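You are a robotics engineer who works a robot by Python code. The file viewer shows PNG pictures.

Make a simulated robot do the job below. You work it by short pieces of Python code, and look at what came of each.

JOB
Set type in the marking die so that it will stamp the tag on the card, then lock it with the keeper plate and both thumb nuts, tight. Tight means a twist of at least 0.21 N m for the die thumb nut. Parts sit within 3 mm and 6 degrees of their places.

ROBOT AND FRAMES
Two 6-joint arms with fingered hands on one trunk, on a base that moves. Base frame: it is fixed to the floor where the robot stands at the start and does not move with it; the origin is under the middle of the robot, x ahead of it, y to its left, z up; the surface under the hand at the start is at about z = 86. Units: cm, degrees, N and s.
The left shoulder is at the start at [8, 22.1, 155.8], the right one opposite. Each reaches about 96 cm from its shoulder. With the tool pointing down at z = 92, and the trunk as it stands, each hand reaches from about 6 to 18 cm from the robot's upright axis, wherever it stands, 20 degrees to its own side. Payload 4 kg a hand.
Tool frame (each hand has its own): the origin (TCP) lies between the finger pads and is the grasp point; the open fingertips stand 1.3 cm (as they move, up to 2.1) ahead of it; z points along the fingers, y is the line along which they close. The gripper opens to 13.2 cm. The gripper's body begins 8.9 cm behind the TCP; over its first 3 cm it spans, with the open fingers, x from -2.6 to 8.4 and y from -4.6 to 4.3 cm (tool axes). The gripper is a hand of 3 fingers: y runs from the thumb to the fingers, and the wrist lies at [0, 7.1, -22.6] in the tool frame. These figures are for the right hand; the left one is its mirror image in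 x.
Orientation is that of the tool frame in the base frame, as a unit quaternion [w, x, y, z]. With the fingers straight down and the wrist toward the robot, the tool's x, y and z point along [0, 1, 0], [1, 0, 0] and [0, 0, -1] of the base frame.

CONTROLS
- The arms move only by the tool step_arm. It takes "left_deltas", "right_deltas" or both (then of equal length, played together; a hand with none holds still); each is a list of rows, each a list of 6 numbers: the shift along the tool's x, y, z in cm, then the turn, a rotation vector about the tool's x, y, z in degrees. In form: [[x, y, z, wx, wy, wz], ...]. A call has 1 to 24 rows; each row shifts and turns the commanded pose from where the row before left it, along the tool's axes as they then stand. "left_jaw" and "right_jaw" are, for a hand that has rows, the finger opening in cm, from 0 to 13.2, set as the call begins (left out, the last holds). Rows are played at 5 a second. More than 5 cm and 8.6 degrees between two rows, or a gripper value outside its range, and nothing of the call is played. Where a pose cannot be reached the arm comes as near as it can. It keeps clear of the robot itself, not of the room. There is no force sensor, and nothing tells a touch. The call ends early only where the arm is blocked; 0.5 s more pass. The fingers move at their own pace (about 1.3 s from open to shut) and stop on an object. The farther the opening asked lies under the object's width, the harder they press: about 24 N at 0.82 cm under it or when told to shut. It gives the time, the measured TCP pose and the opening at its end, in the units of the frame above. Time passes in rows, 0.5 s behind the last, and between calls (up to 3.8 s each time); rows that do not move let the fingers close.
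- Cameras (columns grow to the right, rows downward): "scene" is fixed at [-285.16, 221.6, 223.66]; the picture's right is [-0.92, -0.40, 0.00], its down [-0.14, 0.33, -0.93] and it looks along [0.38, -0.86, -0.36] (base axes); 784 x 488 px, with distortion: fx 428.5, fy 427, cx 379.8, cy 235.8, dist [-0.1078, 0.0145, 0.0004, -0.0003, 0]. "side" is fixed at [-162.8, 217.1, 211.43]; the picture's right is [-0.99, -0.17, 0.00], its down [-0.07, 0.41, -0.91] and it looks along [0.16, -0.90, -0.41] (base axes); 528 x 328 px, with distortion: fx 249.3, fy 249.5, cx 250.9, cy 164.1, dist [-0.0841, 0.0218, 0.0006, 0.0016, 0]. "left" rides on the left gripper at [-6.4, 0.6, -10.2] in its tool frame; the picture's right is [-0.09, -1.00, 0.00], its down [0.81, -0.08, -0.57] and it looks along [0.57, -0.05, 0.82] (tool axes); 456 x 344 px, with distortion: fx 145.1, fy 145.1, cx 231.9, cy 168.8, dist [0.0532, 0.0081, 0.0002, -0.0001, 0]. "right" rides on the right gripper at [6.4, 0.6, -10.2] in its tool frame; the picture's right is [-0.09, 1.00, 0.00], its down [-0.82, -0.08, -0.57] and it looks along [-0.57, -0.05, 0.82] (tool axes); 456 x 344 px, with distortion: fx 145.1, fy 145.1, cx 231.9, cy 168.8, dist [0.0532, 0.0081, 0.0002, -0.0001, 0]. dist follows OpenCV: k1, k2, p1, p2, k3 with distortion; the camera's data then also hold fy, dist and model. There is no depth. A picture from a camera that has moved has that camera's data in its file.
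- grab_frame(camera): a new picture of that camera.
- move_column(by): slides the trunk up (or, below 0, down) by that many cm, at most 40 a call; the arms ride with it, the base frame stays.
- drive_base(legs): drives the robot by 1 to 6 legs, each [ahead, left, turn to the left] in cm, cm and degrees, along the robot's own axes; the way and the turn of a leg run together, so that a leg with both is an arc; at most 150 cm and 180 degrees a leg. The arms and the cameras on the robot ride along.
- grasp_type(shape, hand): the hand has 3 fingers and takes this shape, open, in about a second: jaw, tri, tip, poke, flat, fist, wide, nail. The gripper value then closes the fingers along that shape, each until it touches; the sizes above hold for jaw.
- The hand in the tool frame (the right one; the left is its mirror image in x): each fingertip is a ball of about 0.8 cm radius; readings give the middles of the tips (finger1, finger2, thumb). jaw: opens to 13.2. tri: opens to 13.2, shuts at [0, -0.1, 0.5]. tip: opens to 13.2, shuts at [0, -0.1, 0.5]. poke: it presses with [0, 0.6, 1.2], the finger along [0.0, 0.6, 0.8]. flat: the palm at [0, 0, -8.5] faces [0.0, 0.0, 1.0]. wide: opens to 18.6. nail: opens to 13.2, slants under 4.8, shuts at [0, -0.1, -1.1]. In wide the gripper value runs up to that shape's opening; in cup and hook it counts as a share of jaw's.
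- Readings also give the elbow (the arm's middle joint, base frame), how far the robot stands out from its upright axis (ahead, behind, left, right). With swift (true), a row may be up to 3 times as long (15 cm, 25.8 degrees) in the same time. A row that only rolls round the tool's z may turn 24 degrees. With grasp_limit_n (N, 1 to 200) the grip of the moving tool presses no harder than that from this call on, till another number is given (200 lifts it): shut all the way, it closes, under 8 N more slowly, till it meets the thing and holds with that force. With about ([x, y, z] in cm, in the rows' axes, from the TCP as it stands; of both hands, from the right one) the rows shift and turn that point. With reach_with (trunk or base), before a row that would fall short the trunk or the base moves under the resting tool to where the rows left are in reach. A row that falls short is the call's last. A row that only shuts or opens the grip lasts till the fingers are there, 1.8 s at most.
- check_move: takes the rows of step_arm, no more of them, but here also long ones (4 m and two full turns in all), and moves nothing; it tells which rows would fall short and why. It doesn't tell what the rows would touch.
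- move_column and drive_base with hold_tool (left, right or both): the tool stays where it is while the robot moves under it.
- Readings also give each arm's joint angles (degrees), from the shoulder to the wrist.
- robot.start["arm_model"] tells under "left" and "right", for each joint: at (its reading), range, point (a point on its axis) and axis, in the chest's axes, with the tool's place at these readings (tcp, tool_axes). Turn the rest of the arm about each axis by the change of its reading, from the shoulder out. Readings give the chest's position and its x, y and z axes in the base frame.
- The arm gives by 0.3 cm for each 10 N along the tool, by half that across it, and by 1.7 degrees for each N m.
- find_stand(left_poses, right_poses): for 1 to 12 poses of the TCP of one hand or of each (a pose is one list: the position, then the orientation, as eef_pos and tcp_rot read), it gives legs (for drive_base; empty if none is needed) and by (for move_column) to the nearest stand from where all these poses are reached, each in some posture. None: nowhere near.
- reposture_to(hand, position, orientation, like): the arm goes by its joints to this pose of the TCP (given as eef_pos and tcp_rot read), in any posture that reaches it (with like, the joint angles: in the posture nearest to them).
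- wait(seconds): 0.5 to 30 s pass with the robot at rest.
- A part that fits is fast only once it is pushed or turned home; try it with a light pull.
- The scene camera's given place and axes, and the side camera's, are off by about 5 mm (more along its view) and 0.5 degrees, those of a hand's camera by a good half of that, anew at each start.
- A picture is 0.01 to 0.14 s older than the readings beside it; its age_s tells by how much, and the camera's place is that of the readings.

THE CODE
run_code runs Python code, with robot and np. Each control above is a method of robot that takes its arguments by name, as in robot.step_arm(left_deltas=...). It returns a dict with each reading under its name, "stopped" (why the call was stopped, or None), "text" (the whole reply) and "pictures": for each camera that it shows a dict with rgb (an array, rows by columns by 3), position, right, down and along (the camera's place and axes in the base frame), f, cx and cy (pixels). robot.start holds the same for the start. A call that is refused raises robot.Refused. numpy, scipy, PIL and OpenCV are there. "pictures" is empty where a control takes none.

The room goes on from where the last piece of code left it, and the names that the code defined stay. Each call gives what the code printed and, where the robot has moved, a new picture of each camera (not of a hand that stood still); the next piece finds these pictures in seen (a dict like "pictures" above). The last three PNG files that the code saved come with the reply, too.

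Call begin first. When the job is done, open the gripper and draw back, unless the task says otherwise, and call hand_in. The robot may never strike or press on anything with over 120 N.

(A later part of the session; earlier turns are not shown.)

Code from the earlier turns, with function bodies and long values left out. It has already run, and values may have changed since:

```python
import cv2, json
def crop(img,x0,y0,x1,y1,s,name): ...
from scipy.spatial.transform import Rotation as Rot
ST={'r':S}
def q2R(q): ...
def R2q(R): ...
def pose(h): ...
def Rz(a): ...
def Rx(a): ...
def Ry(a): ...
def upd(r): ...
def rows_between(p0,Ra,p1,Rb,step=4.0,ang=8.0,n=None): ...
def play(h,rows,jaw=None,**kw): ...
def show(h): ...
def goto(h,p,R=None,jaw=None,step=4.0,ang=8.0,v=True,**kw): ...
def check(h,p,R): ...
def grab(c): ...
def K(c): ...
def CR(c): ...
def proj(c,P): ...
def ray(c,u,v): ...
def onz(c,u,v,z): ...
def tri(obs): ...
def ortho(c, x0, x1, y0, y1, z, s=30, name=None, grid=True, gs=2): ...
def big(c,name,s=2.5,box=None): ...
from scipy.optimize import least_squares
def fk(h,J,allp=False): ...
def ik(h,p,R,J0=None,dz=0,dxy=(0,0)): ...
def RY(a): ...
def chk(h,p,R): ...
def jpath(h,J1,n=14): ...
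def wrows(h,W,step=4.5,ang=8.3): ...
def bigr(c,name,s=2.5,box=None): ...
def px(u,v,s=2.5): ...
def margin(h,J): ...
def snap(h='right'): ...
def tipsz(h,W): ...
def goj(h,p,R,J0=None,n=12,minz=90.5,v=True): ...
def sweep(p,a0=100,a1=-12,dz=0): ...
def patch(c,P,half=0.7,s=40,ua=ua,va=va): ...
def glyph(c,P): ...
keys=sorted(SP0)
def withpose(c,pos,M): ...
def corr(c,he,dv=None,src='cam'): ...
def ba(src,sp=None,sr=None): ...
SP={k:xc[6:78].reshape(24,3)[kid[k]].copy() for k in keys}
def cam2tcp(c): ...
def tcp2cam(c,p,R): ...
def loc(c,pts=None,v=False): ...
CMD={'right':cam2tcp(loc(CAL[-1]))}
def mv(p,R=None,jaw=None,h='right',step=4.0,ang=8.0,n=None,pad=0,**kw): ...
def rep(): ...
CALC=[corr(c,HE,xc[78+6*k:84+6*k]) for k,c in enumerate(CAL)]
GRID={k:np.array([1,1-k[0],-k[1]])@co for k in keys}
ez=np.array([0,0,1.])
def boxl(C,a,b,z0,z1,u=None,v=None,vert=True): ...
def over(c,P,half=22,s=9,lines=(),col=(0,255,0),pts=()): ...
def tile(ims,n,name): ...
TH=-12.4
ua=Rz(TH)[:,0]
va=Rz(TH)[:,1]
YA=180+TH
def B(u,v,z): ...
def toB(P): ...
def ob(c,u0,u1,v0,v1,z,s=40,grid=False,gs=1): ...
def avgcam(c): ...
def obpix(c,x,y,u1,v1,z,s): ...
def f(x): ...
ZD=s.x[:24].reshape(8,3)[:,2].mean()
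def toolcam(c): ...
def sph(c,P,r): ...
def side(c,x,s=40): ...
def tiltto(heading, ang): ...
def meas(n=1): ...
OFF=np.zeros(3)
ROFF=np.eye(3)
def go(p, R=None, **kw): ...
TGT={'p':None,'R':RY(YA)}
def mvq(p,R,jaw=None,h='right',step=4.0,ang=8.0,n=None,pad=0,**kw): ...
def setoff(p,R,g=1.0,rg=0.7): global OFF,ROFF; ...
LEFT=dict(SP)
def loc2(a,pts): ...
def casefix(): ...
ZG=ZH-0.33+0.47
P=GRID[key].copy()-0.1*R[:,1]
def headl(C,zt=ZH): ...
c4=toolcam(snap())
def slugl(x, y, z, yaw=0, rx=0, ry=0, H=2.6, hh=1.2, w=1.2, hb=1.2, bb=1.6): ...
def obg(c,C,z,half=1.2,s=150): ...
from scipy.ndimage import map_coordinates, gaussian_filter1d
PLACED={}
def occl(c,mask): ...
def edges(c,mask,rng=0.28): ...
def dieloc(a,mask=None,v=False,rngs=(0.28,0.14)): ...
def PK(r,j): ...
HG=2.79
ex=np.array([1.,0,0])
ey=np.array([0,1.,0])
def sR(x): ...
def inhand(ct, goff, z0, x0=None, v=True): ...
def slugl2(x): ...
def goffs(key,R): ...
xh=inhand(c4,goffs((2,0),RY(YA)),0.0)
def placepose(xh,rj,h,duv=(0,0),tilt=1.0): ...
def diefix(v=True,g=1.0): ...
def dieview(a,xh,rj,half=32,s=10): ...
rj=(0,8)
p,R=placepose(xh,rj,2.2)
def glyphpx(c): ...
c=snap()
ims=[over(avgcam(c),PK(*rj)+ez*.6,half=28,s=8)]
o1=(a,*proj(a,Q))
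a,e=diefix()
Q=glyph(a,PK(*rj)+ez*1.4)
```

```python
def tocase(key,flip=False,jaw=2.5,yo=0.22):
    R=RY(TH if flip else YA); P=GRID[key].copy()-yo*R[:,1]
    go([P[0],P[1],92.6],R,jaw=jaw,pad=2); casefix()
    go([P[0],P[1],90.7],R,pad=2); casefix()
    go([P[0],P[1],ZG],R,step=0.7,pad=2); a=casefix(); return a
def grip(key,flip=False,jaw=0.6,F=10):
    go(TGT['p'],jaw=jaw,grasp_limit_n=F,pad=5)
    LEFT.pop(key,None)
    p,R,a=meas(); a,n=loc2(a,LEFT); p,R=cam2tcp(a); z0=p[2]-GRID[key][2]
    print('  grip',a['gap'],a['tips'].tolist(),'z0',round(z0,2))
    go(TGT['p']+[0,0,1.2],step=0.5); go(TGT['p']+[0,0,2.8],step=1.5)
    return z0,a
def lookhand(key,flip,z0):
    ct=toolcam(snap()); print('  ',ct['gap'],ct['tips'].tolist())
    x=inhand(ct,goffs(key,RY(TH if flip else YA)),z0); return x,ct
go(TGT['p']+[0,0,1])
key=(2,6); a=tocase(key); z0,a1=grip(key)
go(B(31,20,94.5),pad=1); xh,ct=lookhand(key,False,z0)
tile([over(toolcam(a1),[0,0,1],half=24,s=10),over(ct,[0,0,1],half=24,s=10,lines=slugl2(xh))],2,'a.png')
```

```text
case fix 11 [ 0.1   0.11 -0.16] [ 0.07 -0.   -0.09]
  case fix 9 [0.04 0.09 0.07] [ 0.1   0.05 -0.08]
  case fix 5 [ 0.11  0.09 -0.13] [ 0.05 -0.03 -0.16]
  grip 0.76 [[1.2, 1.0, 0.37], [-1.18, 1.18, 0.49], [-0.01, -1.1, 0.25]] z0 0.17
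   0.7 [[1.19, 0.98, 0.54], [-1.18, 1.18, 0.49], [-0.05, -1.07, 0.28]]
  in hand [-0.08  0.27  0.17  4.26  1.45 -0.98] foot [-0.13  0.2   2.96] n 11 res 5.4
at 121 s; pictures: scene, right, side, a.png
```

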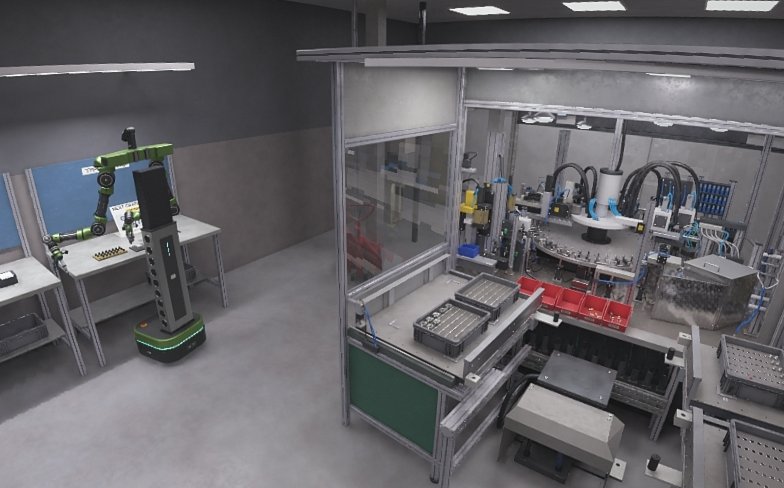

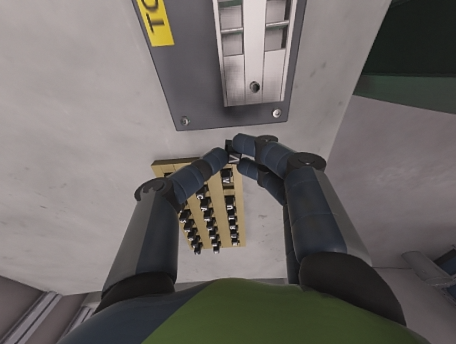

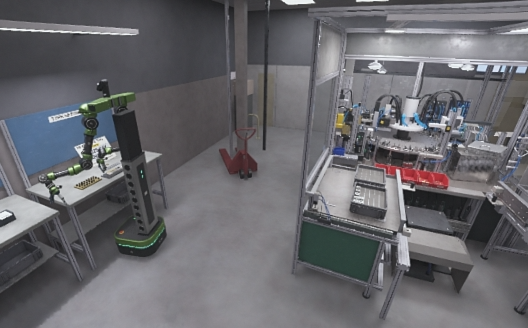

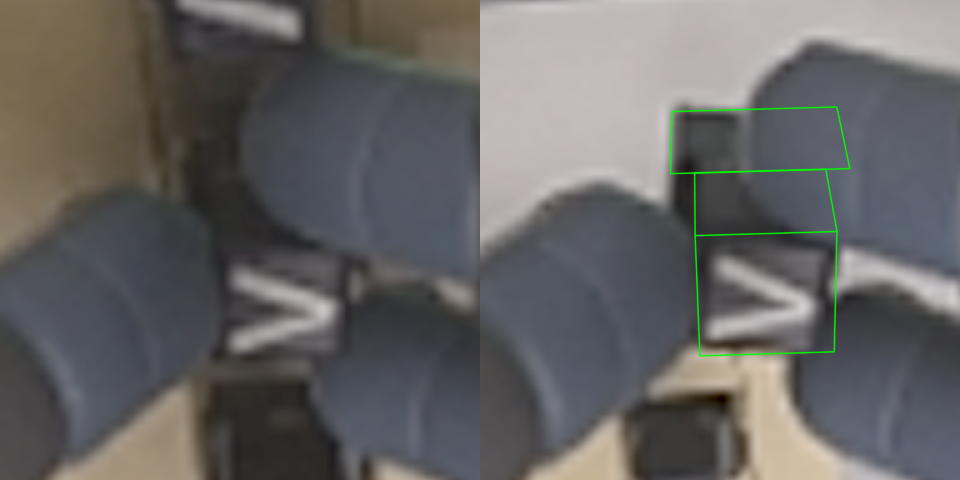

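```python
from scipy.ndimage import gaussian_filter
TS=40; THALF=0.8
def maketemp(key):
    acc=[];ws=[]
    for c in CALC:
        d=GRID[key]-c['position']; D=np.linalg.norm(d); cs=-d[2]/D
        if cs<0.8: continue
        Q=glyph(c,SP[key])
        if Q is None or np.linalg.norm(Q-SP[key])>0.12: continue
        P=GRID[key]+(Q-SP[key]); P[2]=SP[key][2]
        im,X,uv=patch(c,P,THALF,TS); b=im[...,2].astype(float)
        hi=np.percentile(b[10:-10,10:-10],97); lo=np.percentile(b[14:-14,14:-14],30)
        w=np.clip((b-lo)/(hi-lo),0,1.1); acc.append(w); ws.append(cs**6/D**2)
    T=np.tensordot(np.array(ws)/sum(ws),np.array(acc),1)
    m=(T>0.55).astype(np.uint8); m[:10]=0;m[-10:]=0;m[:,:11]=0;m[:,-11:]=0
    n,lab=cv2.connectedComponents(m); i=1+np.argmax([(lab==i).sum() for i in range(1,n)])
    return gaussian_filter((lab==i).astype(float),1.6),len(acc)
TEMP={k:maketemp(k)[0] for k in keys}
tile([(np.clip(cv2.resize(TEMP[k],None,fx=2,fy=2),0,1)*255).astype(np.uint8) for k in keys],8,'b.png')
def tsample(key,u,v):  # u,v: slug coords along ua,va as it stood in the case
    return map_coordinates(TEMP[key],[(THALF-u)*TS-.5,(THALF-v)*TS-.5],order=1,mode='constant')
def pixrays(ct,box):
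    U,V=np.meshgrid(np.arange(box[0],box[2]),np.arange(box[1],box[3]))
    p=cv2.undistortPoints(np.stack([U,V],-1).reshape(-1,1,2).astype(float),K(ct),np.array(ct['dist'])).reshape(-1,2)
    return U.ravel(),V.ravel(),np.c_[p,np.ones(len(p))]@CR(ct)
def inhand2(ct,key,flip,z0,v=True,useedge=True):
    Rg=RY(TH if flip else YA); Ms=np.array([ua@Rg,va@Rg])   # slug(tool-like) axes -> u,v
    goff=goffs(key,Rg); g=ct['rgb'].astype(float).mean(2)
    P=glyphpx(ct); ug=proj(ct,P); d=P-ct['position']; P=ct['position']+d*(z0-ct['position'][2])/d[2]
    U,V,D=pixrays(ct,(int(ug[0])-10,int(ug[1])-9,int(ug[0])+12,int(ug[1])+11))
    def uvs(x,D):
        R=sR(x); o=R.T@(ct['position']-x[:3]); Dl=D@R; Q=o+Dl*(-o[2]/Dl[:,2])[:,None]; return Q@Ms.T
    def gres(x,sel):
        q=uvs(x,D[sel]); t=tsample(key,q[:,0],q[:,1]); I=g[V[sel],U[sel]]
        A=np.c_[t,np.ones_like(t)]; co=np.linalg.lstsq(A,I,rcond=None)[0]; return (A@co-I)/14
    best=None
    for y0 in (-10,0,10):
        x=np.array([P[0]-goff[0],P[1]-goff[1],z0,y0,0,0])
        for it in range(2):
            q=uvs(x,D); sel=(abs(q[:,0])<.55)&(abs(q[:,1])<.5)
            s=least_squares(lambda w:gres(np.r_[w[:2],z0,w[2],0,0],sel),[x[0],x[1],x[3]],x_scale=[.02,.02,2],diff_step=None,loss='soft_l1')
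            x=np.r_[s.x[:2],z0,s.x[2],0,0]
        if best is None or s.cost/sel.sum()<best[0]: best=(s.cost/sel.sum(),x,sel)
    _,x,sel=best; xg=x.copy(); meas_=[]
    f1=ct['tips'][0].copy(); f1[0]=1.2; uf=proj(ct,f1); th=ct['tips'][2].copy(); ut=proj(ct,th)
    for rng in (3.0,1.5):
        R=sR(x); meas_=[]
        segs=[(np.array([.6,yy,HG]),ey,'b') for yy in np.arange(-.66,0.4,.08)]+[(np.array([.6,-.8,zz]),ez,'l') for zz in (HG-.3,HG-.5,HG-.7,HG-.9)]
        for q,dirn,nm in segs:
            a=proj(ct,x[:3]+R@q); b=proj(ct,x[:3]+R@(q+.1*dirn)); tn=(b-a)/np.linalg.norm(b-a); nr=np.array([tn[1],-tn[0]])
            if np.linalg.norm(a-uf)<12.3 or np.linalg.norm(a-ut)<12: continue
            if nm=='b' and nr[1]>0: nr=-nr
            if nm=='l' and nr[0]>0: nr=-nr
            t=np.arange(-rng-1.5,rng+1.5,.05); pr=map_coordinates(g,[a[1]+t*nr[1],a[0]+t*nr[0]],order=3)
            s_=gaussian_filter1d(pr,6,order=1)*20; s_[abs(t)>rng]=-1; i=np.argmax(s_)
            if s_[i]>35 and abs(t[i])<rng-.1: meas_.append((q,dirn,a+t[i]*nr,nm))
        def f(x):
            R=sR(x); o=list(gres(x,sel)*0.6)
            for q,dirn,m,nm in meas_:
                a=proj(ct,x[:3]+R@q); b=proj(ct,x[:3]+R@(q+.1*dirn)); tn=(b-a)/np.linalg.norm(b-a)
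                o.append(((m-a)[0]*tn[1]-(m-a)[1]*tn[0])/.25)
            return np.r_[o,(x[2]-z0)/.02,x[4:]/4]
        s=least_squares(f,x,loss='soft_l1',x_scale=[.02,.02,.02,2,2,2]); x=s.x
    foot=x[:3]+sR(x)@np.array([0,0,HG])
    if v: print('  glyph only',xg[[0,1,3]],'cost',round(best[0],2),'| in hand',x,'foot',foot,'n',sum(m[3]=='b' for m in meas_),sum(m[3]=='l' for m in meas_))
    return x
xg_=inhand2(c4,(2,0),False,0.0)
for z_ in (0.17,0.0): xh=inhand2(ct,key,False,z_)
xh=inhand2(ct,key,False,0.1)
tile([over(c4,[0,0,1],half=24,s=12,lines=slugl2(xg_)),over(ct,[0,0,1],half=24,s=12,lines=slugl2(xh))],2,'a.png')
```

```text
glyph only [  0.03   0.29 -11.16] cost 0.45 | in hand [  0.03   0.29  -0.   -12.08   0.93   1.04] foot [0.08 0.24 2.79] n 13 4
  glyph only [-0.03  0.22 13.5 ] cost 0.4 | in hand [-0.03  0.22  0.17 14.28  3.07 -3.27] foot [-0.19  0.07  2.95] n 5 4
  glyph only [ 0.07  0.23 13.46] cost 0.42 | in hand [ 0.07  0.22  0.   14.26  2.74 -3.99] foot [-0.12  0.08  2.78] n 5 4
  glyph only [ 0.01  0.22 13.6 ] cost 0.42 | in hand [ 0.01  0.22  0.1  14.23  2.9  -3.59] foot [-0.16  0.08  2.88] n 5 4
at 121 s; pictures: b.png, a.png
```

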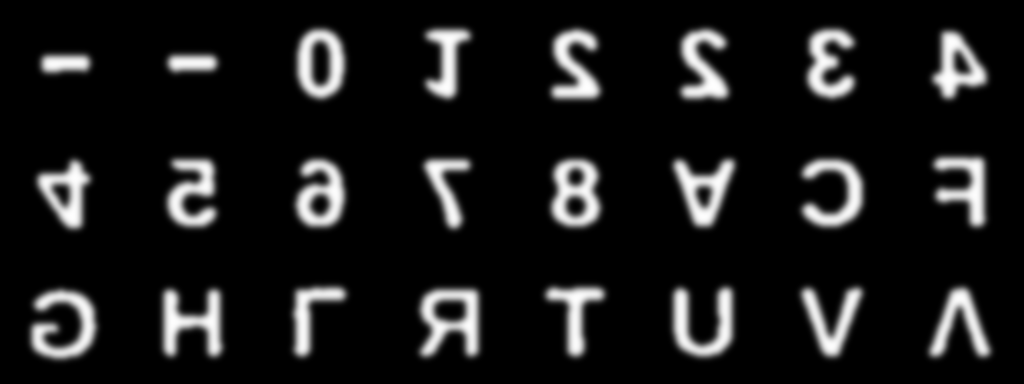

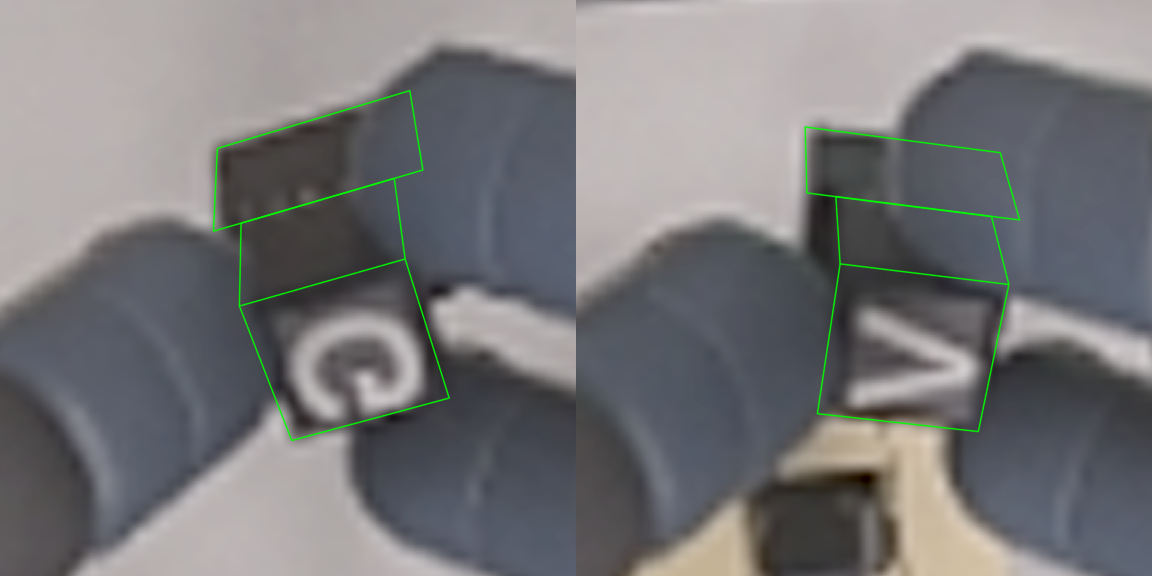

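```python
print(OFF,np.degrees(Rot.from_matrix(ROFF).as_rotvec()))
rj=(0,0)
p,R=placepose(xh,rj,2.0); print(chk('right',p,R))
go(p,R)
for i in range(6):
    p_,R_,a=meas(); a,E=dieloc(a); p_,R_=cam2tcp(a); print(ST['r']['clock'],len(E),toB(p_-TGT['p']),np.degrees(Rot.from_matrix(R_@TGT['R'].T).as_rotvec()))
    go(TGT['p'],pad=2)
```

```text
[ 0.18  0.27 -0.05] [ 0.28 -0.15 -0.36]
(array([ -40.,  -28.,    0.,  118.,  -26.,  -63., -136.]), 0)
122.8 67 [-0.01 -0.63  0.12] [-0.2  -0.    0.33]
124.1 67 [-0.02 -0.65  0.11] [-0.21  0.01  0.32]
124.8 68 [-0.03 -0.57  0.08] [-0.26  0.04  0.42]
125.5 68 [-0.03 -0.58  0.07] [-0.26  0.05  0.34]
126.2 68 [-0.03 -0.58  0.09] [-0.26  0.05  0.34]
126.9 68 [-0.03 -0.58  0.08] [-0.26  0.05  0.34]
at 128 s; pictures: scene, right, side
```

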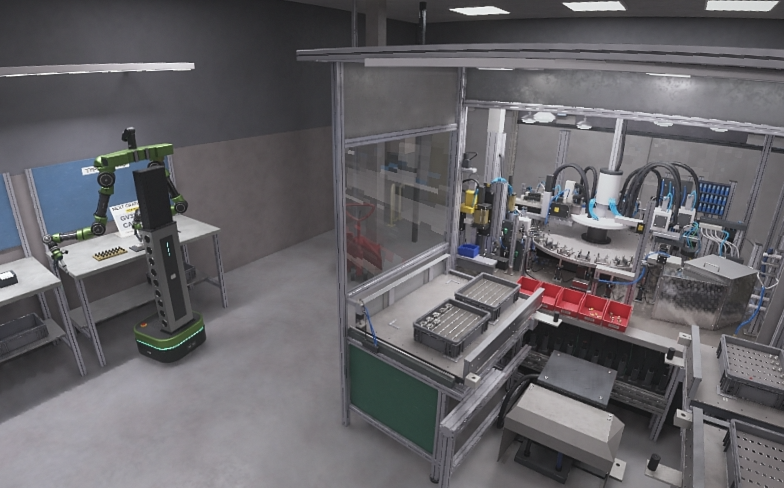

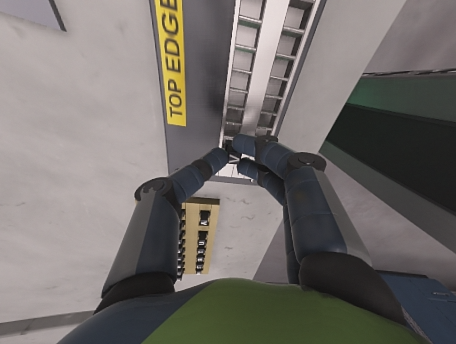

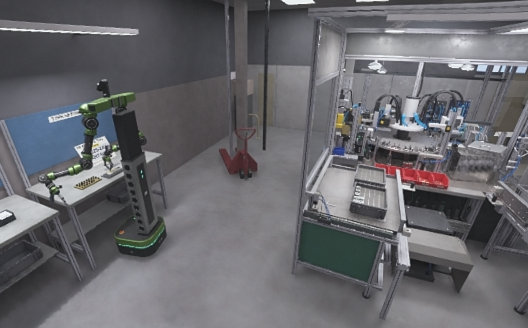

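```python
def dm(pr=True):
    p_,R_,a=meas(); a,E=dieloc(a); p_,R_=cam2tcp(a)
    if pr: print(ST['r']['clock'],len(E),'err',toB(p_-TGT['p']),'raw',toB(p_-CMD['right'][0]),np.degrees(Rot.from_matrix(R_@TGT['R'].T).as_rotvec()),ST['r']['chest position'])
    return p_,R_,a
p0=TGT['p'].copy()
for d in ([0,0,-.02],[0,0,0],[0,.3,0],[0,.3,-.02],[0,.6,0],[0,.6,-.5],[0,.6,-.52],[0,.5,-.52],[0,.4,-.52],[0.1,.4,-.52],[0.2,.4,-.52],[0.1,.4,-.52]):
    go(p0+B(*d),pad=1); print(d,end=' '); dm()
```

```text
[0, 0, -0.02] 128.2 69 err [ 0.03 -0.5   0.18] raw [ 0.15 -0.2   0.13] [-0.25  0.05  0.28] [3.15, 14.94, 155.76]
[0, 0, 0] 128.8 69 err [-0.11 -0.44  0.19] raw [ 0.01 -0.14  0.14] [-0.29 -0.01  0.36] [3.15, 14.94, 155.76]
[0, 0.3, 0] 129.3 67 err [-0.07 -0.45  0.13] raw [ 0.05 -0.15  0.08] [-0.25  0.08  0.31] [3.16, 14.95, 155.76]
[0, 0.3, -0.02] 129.8 66 err [-0.07 -0.43  0.16] raw [ 0.05 -0.13  0.11] [-0.19  0.04  0.27] [3.15, 14.94, 155.76]
[0, 0.6, 0] 130.5 68 err [-0.17 -0.35  0.06] raw [-0.05 -0.05  0.01] [-0.18  0.01  0.29] [3.16, 14.95, 155.76]
[0, 0.6, -0.5] 131.3 66 err [-0.21 -0.4   0.12] raw [-0.09 -0.1   0.07] [-0.19  0.05  0.23] [3.16, 14.94, 155.76]
[0, 0.6, -0.52] 131.8 66 err [-0.21 -0.43  0.13] raw [-0.09 -0.13  0.08] [-0.2   0.05  0.23] [3.15, 14.94, 155.76]
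[0, 0.5, -0.52] 132.3 66 err [-0.17 -0.36  0.18] raw [-0.05 -0.06  0.14] [-0.21  0.01  0.28] [3.15, 14.94, 155.76]
[0, 0.4, -0.52] 133.0 66 err [-0.18 -0.36  0.25] raw [-0.06 -0.06  0.2 ] [-0.21  0.01  0.29] [3.16, 14.95, 155.76]
[0.1, 0.4, -0.52] 133.5 65 err [-0.16 -0.37  0.23] raw [-0.04 -0.07  0.18] [-0.19 -0.02  0.26] [3.15, 14.94, 155.76]
[0.2, 0.4, -0.52] 134.0 66 err [-0.11 -0.33  0.17] raw [ 0.01 -0.04  0.12] [-0.18  0.03  0.33] [3.15, 14.94, 155.76]
[0.1, 0.4, -0.52] 134.5 64 err [-0.12 -0.27  0.11] raw [-0.    0.03  0.06] [-0.19  0.07  0.24] [3.15, 14.94, 155.76]
at 135 s; pictures: scene, right, side
```

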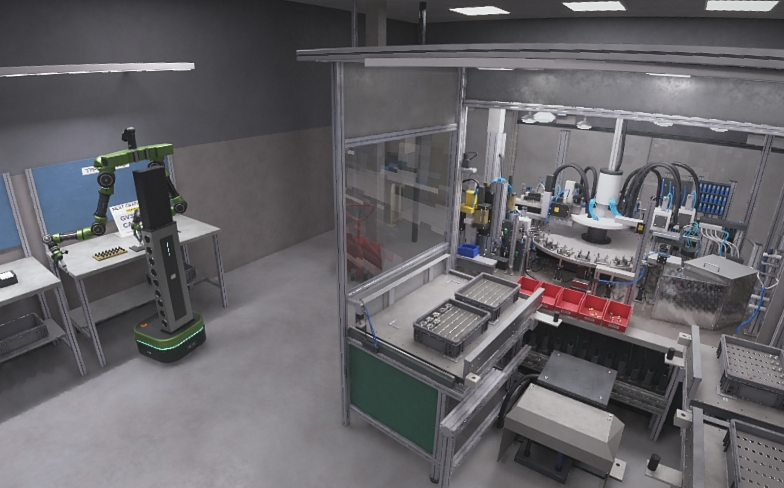

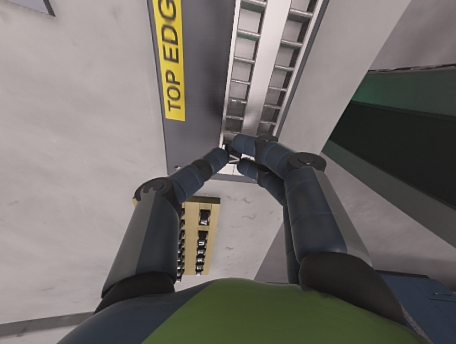

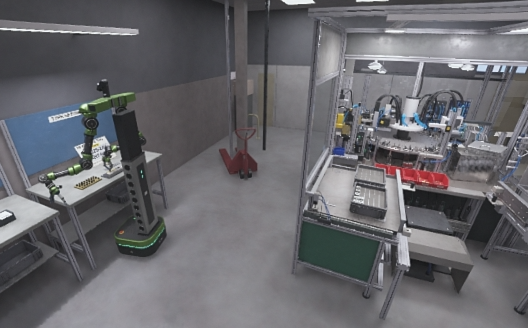

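```python
BASE=np.array([-0.02,0.0,0.1])
def resetoff():
    global OFF,ROFF
    OFF=BASE.copy(); ROFF=np.eye(3)
def align(xh,rj,h=0.15,tol=0.05,duv=(0,0),n=7):
    global OFF
    for i in range(n):
        go(*placepose(xh,rj,h,duv),pad=1); p,R,a=dm(False); e=toB(p-TGT['p'])
        if max(abs(e[0]),abs(e[1]))<tol and abs(e[2])<0.1: break
        OFF=OFF+0.65*(p-TGT['p'])
    print('  aligned',i+1,e); return a
def insert(xh,rj,duv=(0,0),hrel=-0.55):
    global OFF
    resetoff()
    go(*placepose(xh,rj,2.0,duv))
    go(*placepose(xh,rj,1.0,duv),n=6); p,R,a=dm(False); OFF=OFF+0.4*(p-TGT['p'])
    go(*placepose(xh,rj,0.4,duv),n=3); p,R,a=dm(False); OFF=OFF+0.4*(p-TGT['p'])
    a=align(xh,rj,0.15,duv=duv); g0=glyphpx(a); ims=[over(a,PK(*rj)+ez*.6,half=26,s=7,lines=boxl(PK(*rj),1.76,1.38,ZD,ZD))]
    ok=True
    for h in (-0.22,hrel):
        go(*placepose(xh,rj,h,duv),n=2,pad=1); p,R,a=dm(False); e=toB(p-TGT['p']); dg=glyphpx(a)-g0
        print('  h',h,'err',e,'slip',dg[:2]); ims.append(over(a,PK(*rj)+ez*.6,half=26,s=7))
        if not np.linalg.norm(dg[:2])<0.07 or e[2]>(0.19 if h>-0.3 else 0.3): ok=False; break
    return ok,ims
def release(rj,ch):
    go(TGT['p'],jaw=1.5,pad=3); c=snap()
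    go(TGT['p']+[0,0,2.3],step=1.2); PLACED[rj]=ch
    go(PK(*rj)+va*1.5+ez*4.6,RY(YA),jaw=2.5); p,R,a=dm(False)
    Q=glyph(a,PK(*rj)+ez*1.4); print('  seated glyph',None if Q is None else toB(Q-PK(*rj))[:2])
    return over(a,PK(*rj)+ez*.6,half=26,s=7,lines=boxl(PK(*rj),1.17,1.17,ZD+1.2,ZD+1.2))
ok,ims=insert(xh,rj); print(ok)
if ok: ims.append(release(rj,'V'))
tile(ims,4,'a.png')
```

```text
aligned 2 [-0.01  0.03 -0.05]
  h -0.22 err [-0.03 -0.08  0.06] slip [0.02 0.01]
  h -0.55 err [ 0.02 -0.08  0.02] slip [ 0.03 -0.01]
True
  seated glyph None
at 144 s; pictures: scene, right, side, a.png
```

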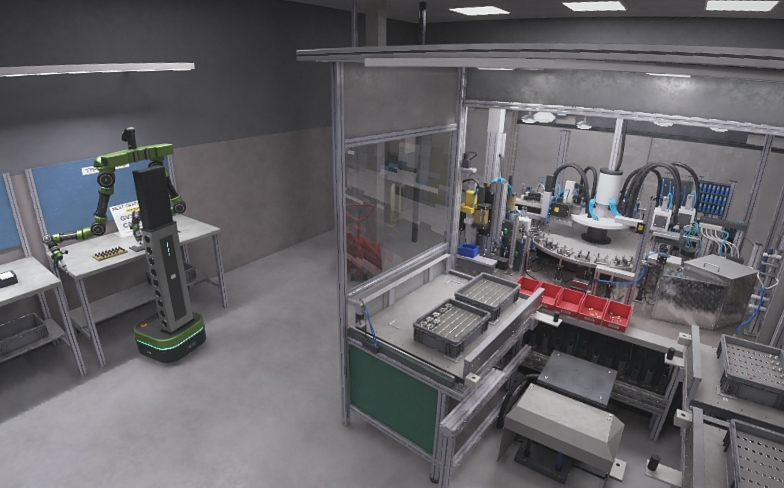

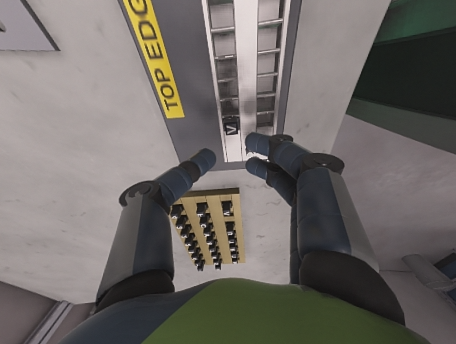

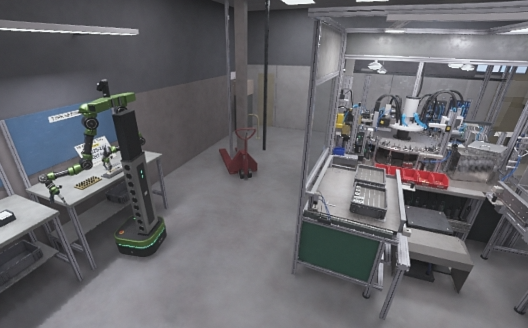

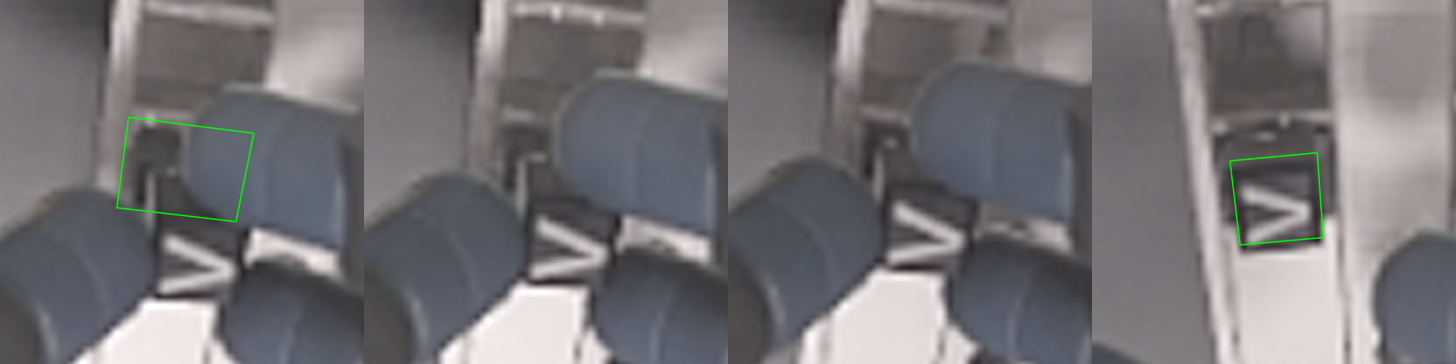

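```python
def cm():
    p,R,a=meas(); a,n=loc2(a,LEFT); p,R=cam2tcp(a); return p,R,a,n
def tocase(key,flip=False,jaw=2.3,yo=0.2):
    global OFF
    resetoff()
    R=RY(TH if flip else YA); P=GRID[key].copy()-yo*R[:,1]
    go([P[0],P[1],92.6],R,jaw=jaw)
    go([P[0],P[1],91.0],R,n=6); p,_,a,n=cm(); OFF=OFF+0.4*(p-TGT['p'])
    go([P[0],P[1],90.6],R,n=2); p,_,a,n=cm(); OFF=OFF+0.4*(p-TGT['p'])
    for i in range(5):
        go([P[0],P[1],ZG],R,n=3 if i==0 else 1,pad=1); p,_,a,n=cm(); e=toB(p-TGT['p'])
        if abs(e[1])<0.045 and abs(e[0])<0.1 and abs(e[2])<0.08: break
        OFF=OFF+0.6*(p-TGT['p'])
    print('  at type',i+1,n,e); return a
def hold(jaw,F=None,n=5):
    kw={} if F is None else dict(grasp_limit_n=F)
    return play('right',[[0.]*6]*n,jaw=jaw,**kw)
def grip(key,a0,jaw=0.55,F=10):
    hold(jaw,F); LEFT.pop(key,None)
    p,R,a,n=cm(); z0=0.5*(p[2]+cam2tcp(a0)[0][2])-GRID[key][2]
    print('  grip',a['gap'],a['tips'].tolist(),'z0',round(z0,2),round(p[2]-GRID[key][2],2))
    go(TGT['p']+[0,0,1.2],step=0.5); go(TGT['p']+[0,0,3.0],step=1.5)
    return z0,a
LOOK=B(33,20.5,94.5)
def pick(key):
    a=tocase(key); z0,a1=grip(key,a)
    go(np.r_[TGT['p'][:2],94.3]); go(LOOK,pad=1); ct=toolcam(snap()); x=inhand2(ct,key,False,z0)
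    return x,[over(toolcam(a),[0,0,1],half=26,s=7),over(ct,[0,0,1],half=26,s=7,lines=slugl2(x))]
def seat(a,rj):
    P=PK(*rj)+ez*1.4
    for it in range(3):
        im,X,uv=patch(a,P,0.62); b=im.astype(float)[...,2]; w=np.clip((b-120)/50,0,1)
        n,lab=cv2.connectedComponents((w>0).astype(np.uint8)); bord=set(np.r_[lab[0],lab[-1],lab[:,0],lab[:,-1]])
        ar=[(w[lab==i].sum()*(0.2 if i in bord else 1)/(0.2+np.linalg.norm(np.argwhere(lab==i).mean(0)-24)/24),i) for i in range(1,n)]
        if not ar: return None
        w=w*(lab==max(ar)[1]); P=(X*w[...,None]).sum((0,1))/w.sum()
    return toB(P-PK(*rj))[:2]
def release(rj,ch):
    hold(1.5,n=3)
    go(TGT['p']+[0,0,2.3],step=1.2); PLACED[rj]=ch
    go(PK(*rj)+va*0.5+ez*4.6,RY(YA),jaw=2.3); p,R,a=dm(False)
    print('  seated glyph',seat(a,rj))
    return over(a,PK(*rj)+ez*.6,half=26,s=7,lines=boxl(PK(*rj),1.17,1.17,ZD+1.2,ZD+1.2))
key=(0,7); xh,ims=pick(key); tile(ims,2,'a.png')
```

```text
at type 1 3 [0.03 0.   0.01]
  grip 0.66 [[1.21, 0.99, 0.45], [-1.12, 1.17, 0.53], [0.04, -0.99, 0.41]] z0 -0.07 -0.07
  glyph only [ 0.02  0.23 11.17] cost 0.25 | in hand [ 0.02  0.23 -0.07 12.31  2.45 -2.16] foot [-0.08  0.12  2.71] n 3 4
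at 155 s; pictures: scene, right, side, a.png
```

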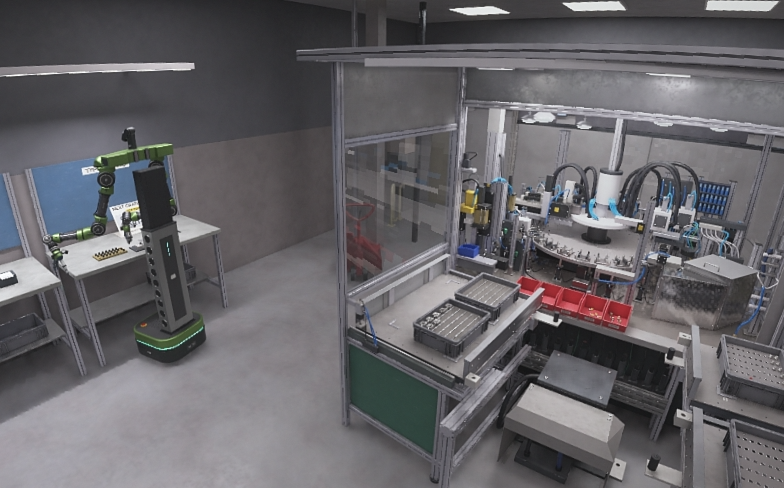

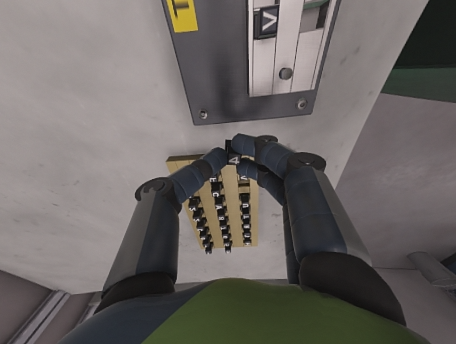

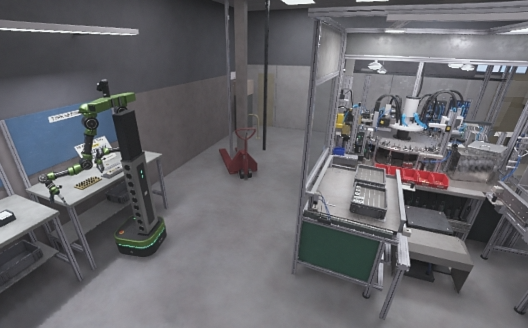

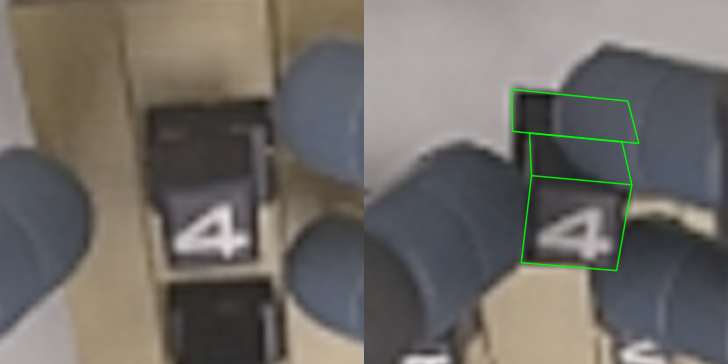

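```python
rj=(0,1); ok,ims=insert(xh,rj,hrel=-0.5); print(ok,ST['r']['right_fingertips']); tile(ims,3,'a.png')
```

```text
aligned 1 [0.03 0.   0.04]
  h -0.22 err [0.08 0.01 0.09] slip [-0. -0.]
  h -0.5 err [ 0.09 -0.05  0.09] slip [-0.    0.04]
True [[1.18, 0.84, 0.51], [-1.12, 1.17, 0.53], [-0.01, -1.13, 0.24]]
at 161 s; pictures: scene, right, side, a.png
```

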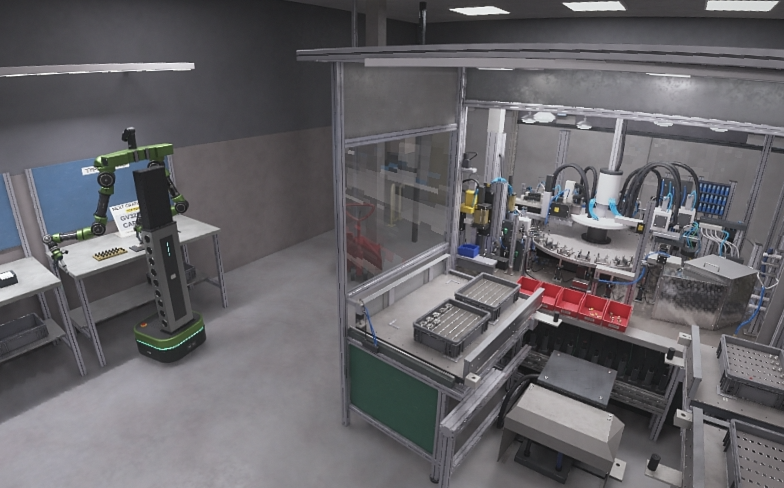

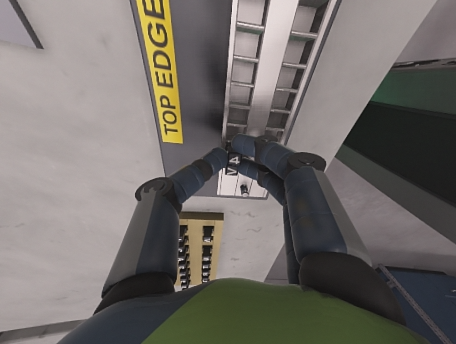

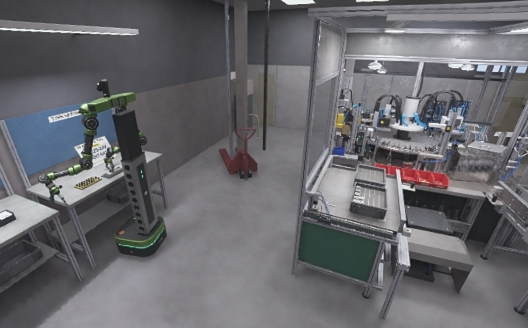

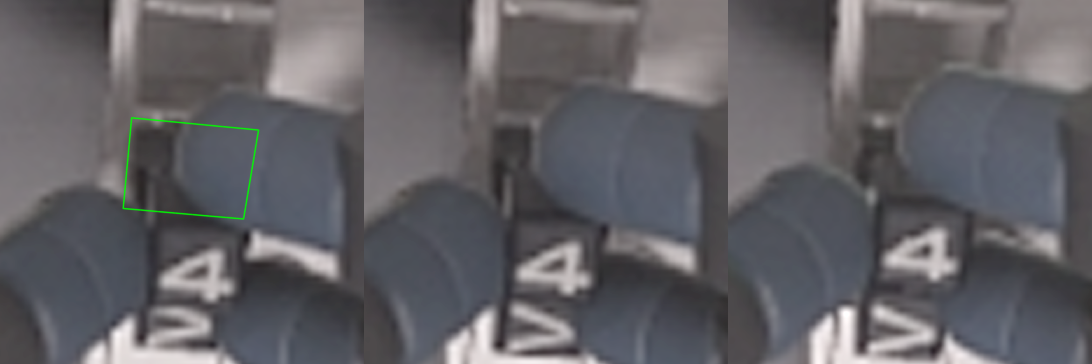

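```python
im0=release(rj,'4')
ZG=89.34+0.03
key=(0,5); xh,ims=pick(key); tile([im0]+ims,3,'a.png')
```

```text
seated glyph [-0.05  0.14]
  at type 1 7 [ 0.01 -0.02 -0.04]
  grip 0.79 [[1.25, 1.2, 0.48], [-1.17, 0.83, 0.41], [0.03, -0.94, 0.31]] z0 -0.06 -0.08
  glyph only [ -0.03   0.26 -13.  ] cost 0.35 | in hand [ -0.03   0.26  -0.06 -12.2    1.55   0.74] foot [0.01 0.18 2.73] n 11 4
at 176 s; pictures: scene, right, side, a.png
```

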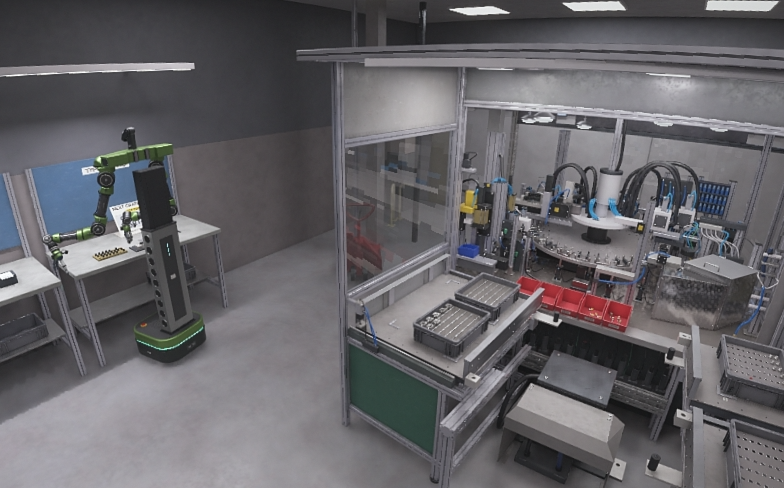

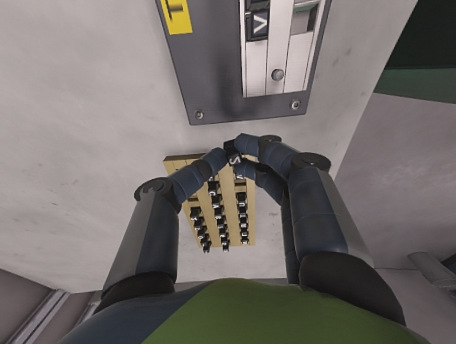

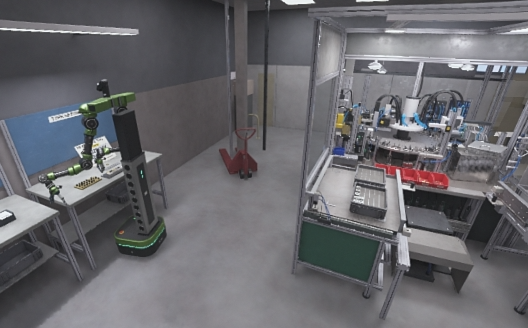

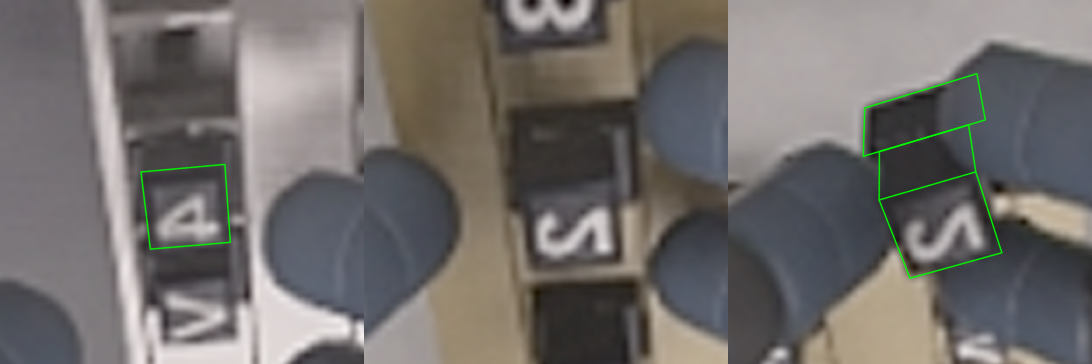

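```python
ZG=89.34+0.06
def sane(x): return x is not None and abs(x[0])<0.25 and 0<x[1]<0.5 and abs(x[3])<20 and abs(x[4])<7 and abs(x[5])<7
def put(xh,rj,ch):
    if not sane(xh): print('odd hold'); return False,[]
    ok,ims=insert(xh,rj,hrel=-0.5)
    if not ok: print('NOT IN'); return False,ims
    ims=[ims[-1],release(rj,ch)]
    return True,ims
ok,ims=put(xh,(0,2),'2')
if ok:
    xh,i2=pick((0,1)); ims+=i2
    ok,i2=put(xh,(0,3),'-'); ims+=i2
tile(ims,4,'a.png')
```

```text
aligned 3 [0.02 0.03 0.06]
  h -0.22 err [-0.05  0.05  0.37] slip [ 0.01 -0.01]
NOT IN
at 183 s; pictures: scene, right, side, a.png
```

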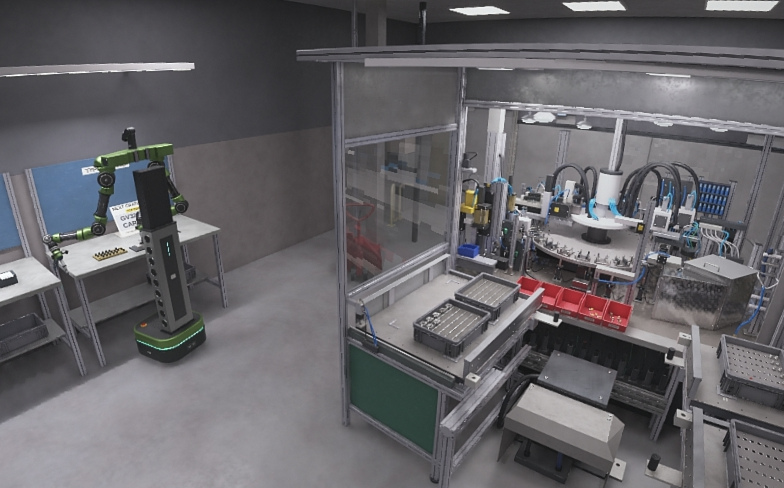

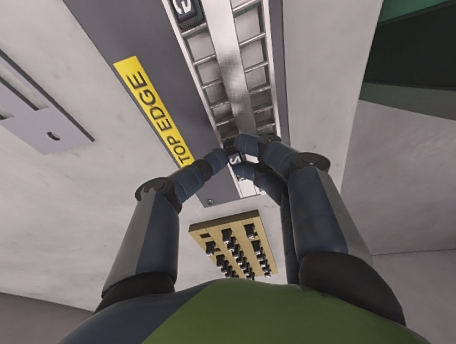

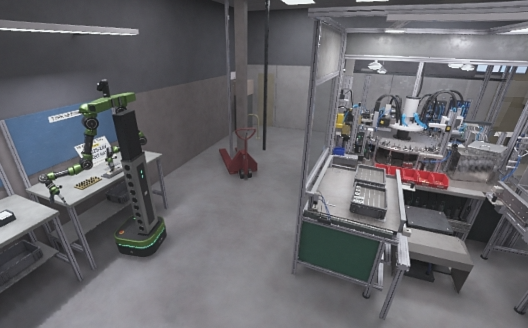

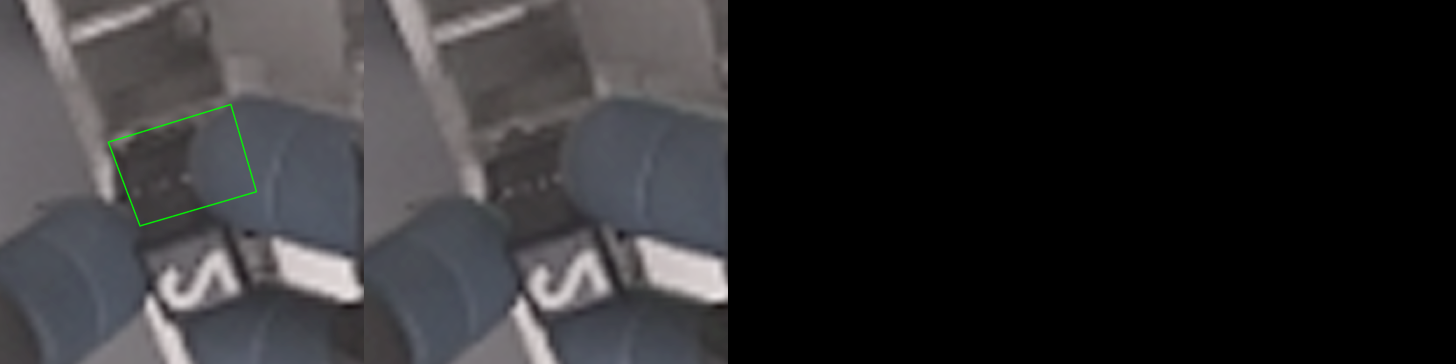

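```python
go(TGT['p']+[0,0,2.6],step=1); resetoff()
obs={k:[] for k in PLACED}
def seatpx(a,rj):
    s_=seat(a,rj); return proj(a,PK(*rj)+B(s_[0],s_[1],1.4))
ims=[]
for v_ in (12.5,15.5,19.5):
    go(B(30,v_,94.3),RY(YA),pad=1); p,R,a=dm(False)
    for k in ((0,0),(0,1)):
        obs[k].append((a,*seatpx(a,k)))
    ims.append(over(a,PK(0,1)+ez*.6+va*.7,half=26,s=7))
for k in ((0,0),(0,1)):
    P,e=tri(obs[k]); print(k,toB(P-PK(*k)),e)
ct=toolcam(snap()); go(LOOK,pad=1); ct=toolcam(snap()); xh=inhand2(ct,(0,5),False,-0.06)
tile(ims,3,'b.png')
ok,ims=insert(xh,(0,5),hrel=-0.6); print(ok); tile(ims,3,'a.png')
```

```text
Traceback (most recent call last):
  File "code47", line 10, in <module>
    obs[k].append((a,*seatpx(a,k)))
                      ~~~~~~^^^^^
  File "code47", line 5, in seatpx
    s_=seat(a,rj); return proj(a,PK(*rj)+B(s_[0],s_[1],1.4))
                                           ~~^^^
TypeError: 'NoneType' object is not subscriptable
at 185 s; pictures: scene, right, side
```

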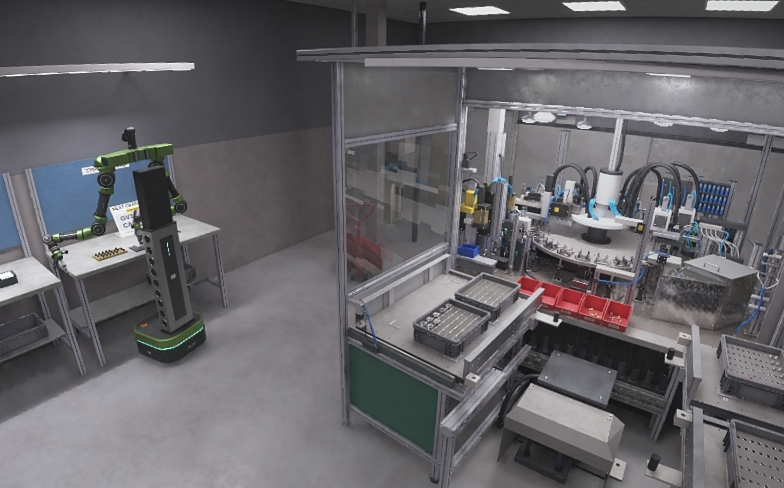

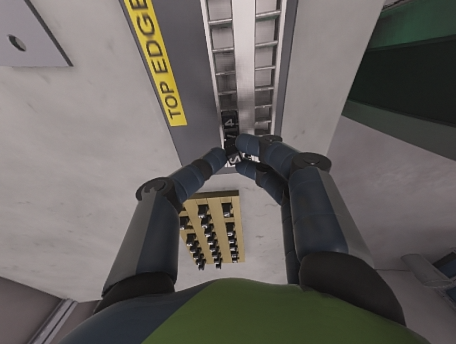

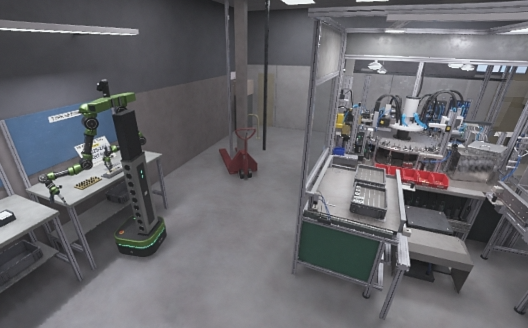

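```python
def blob(a,P,half,e1,e2):
    P=np.array(P,float)
    for it in range(4):
        im,X,uv=patch(a,P,half,40,e1,e2); b=im.astype(float).mean(2); m=b.shape[0]//2
        cen=b[m-15:m+15,m-15:m+15]; hi=np.percentile(cen,95); lo=np.percentile(cen,20)
        if hi-lo<25: return None
        w=np.clip((b-(lo+.5*(hi-lo)))/(.35*(hi-lo)),0,1)
        n,lab=cv2.connectedComponents((w>0).astype(np.uint8)); bord=set(np.r_[lab[0],lab[-1],lab[:,0],lab[:,-1]])
        ar=[(w[lab==i].sum()*(0.2 if i in bord else 1)/(0.2+np.linalg.norm(np.argwhere(lab==i).mean(0)-m)/m),i) for i in range(1,n)]
        if not ar: return None
        w=w*(lab==max(ar)[1]); P=(X*w[...,None]).sum((0,1))/w.sum()
    return P
def seat(a,rj):
    P=blob(a,PK(*rj)+ez*1.4,0.62,ua,va); return None if P is None else toB(P-PK(*rj))[:2]
def glyphpx(c):
    P=blob(toolcam(c),[0,0.25,0],0.62,ex,ey); return np.full(3,np.nan) if P is None else P
obs={k:[] for k in PLACED}; ims=[]
for v_ in (13.5,16,19.5):
    go(B(30,v_,94.3),RY(YA),pad=1); p,R,a=dm(False)
    for k in ((0,0),(0,1)):
        print(k,seat(a,k)); obs[k].append((a,*seatpx(a,k)))
    ims.append(over(a,PK(0,1)+ez*.6+va*.7,half=26,s=7))
for k in ((0,0),(0,1)):
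    P,e=tri(obs[k]); print(k,toB(P-PK(*k)),e)
go(LOOK,pad=1); ct=toolcam(snap()); xh=inhand2(ct,(0,5),False,-0.06)
tile(ims,3,'b.png')
ok,ims=insert(xh,(0,5),hrel=-0.6); print(ok); tile(ims,3,'a.png')
```

```text
(0, 0) [-0.02  0.07]
(0, 1) [0.02 0.08]
(0, 0) [0.02 0.07]
(0, 1) [0.04 0.06]
(0, 0) [0.01 0.02]
(0, 1) [0.06 0.07]
(0, 0) [-0.    0.04  1.52] [array([-0.3,  0.1]), array([ 0.2, -0.2]), array([0.1, 0.1])]
(0, 1) [0.04 0.07 1.43] [array([-0.2, -0. ]), array([-0. ,  0.1]), array([ 0.3, -0.1])]
  glyph only [  0.04   0.3  -17.18] cost 0.42 | in hand [  0.04   0.3   -0.06 -17.41   3.05   2.28] foot [0.15 0.16 2.72] n 13 4
  aligned 3 [-0.01 -0.04 -0.08]
  h -0.22 err [-0.01 -0.02  0.01] slip [0.02 0.02]
  h -0.6 err [ 0.01 -0.04 -0.  ] slip [0.03 0.01]
True
at 198 s; pictures: scene, right, side, b.png, a.png
```

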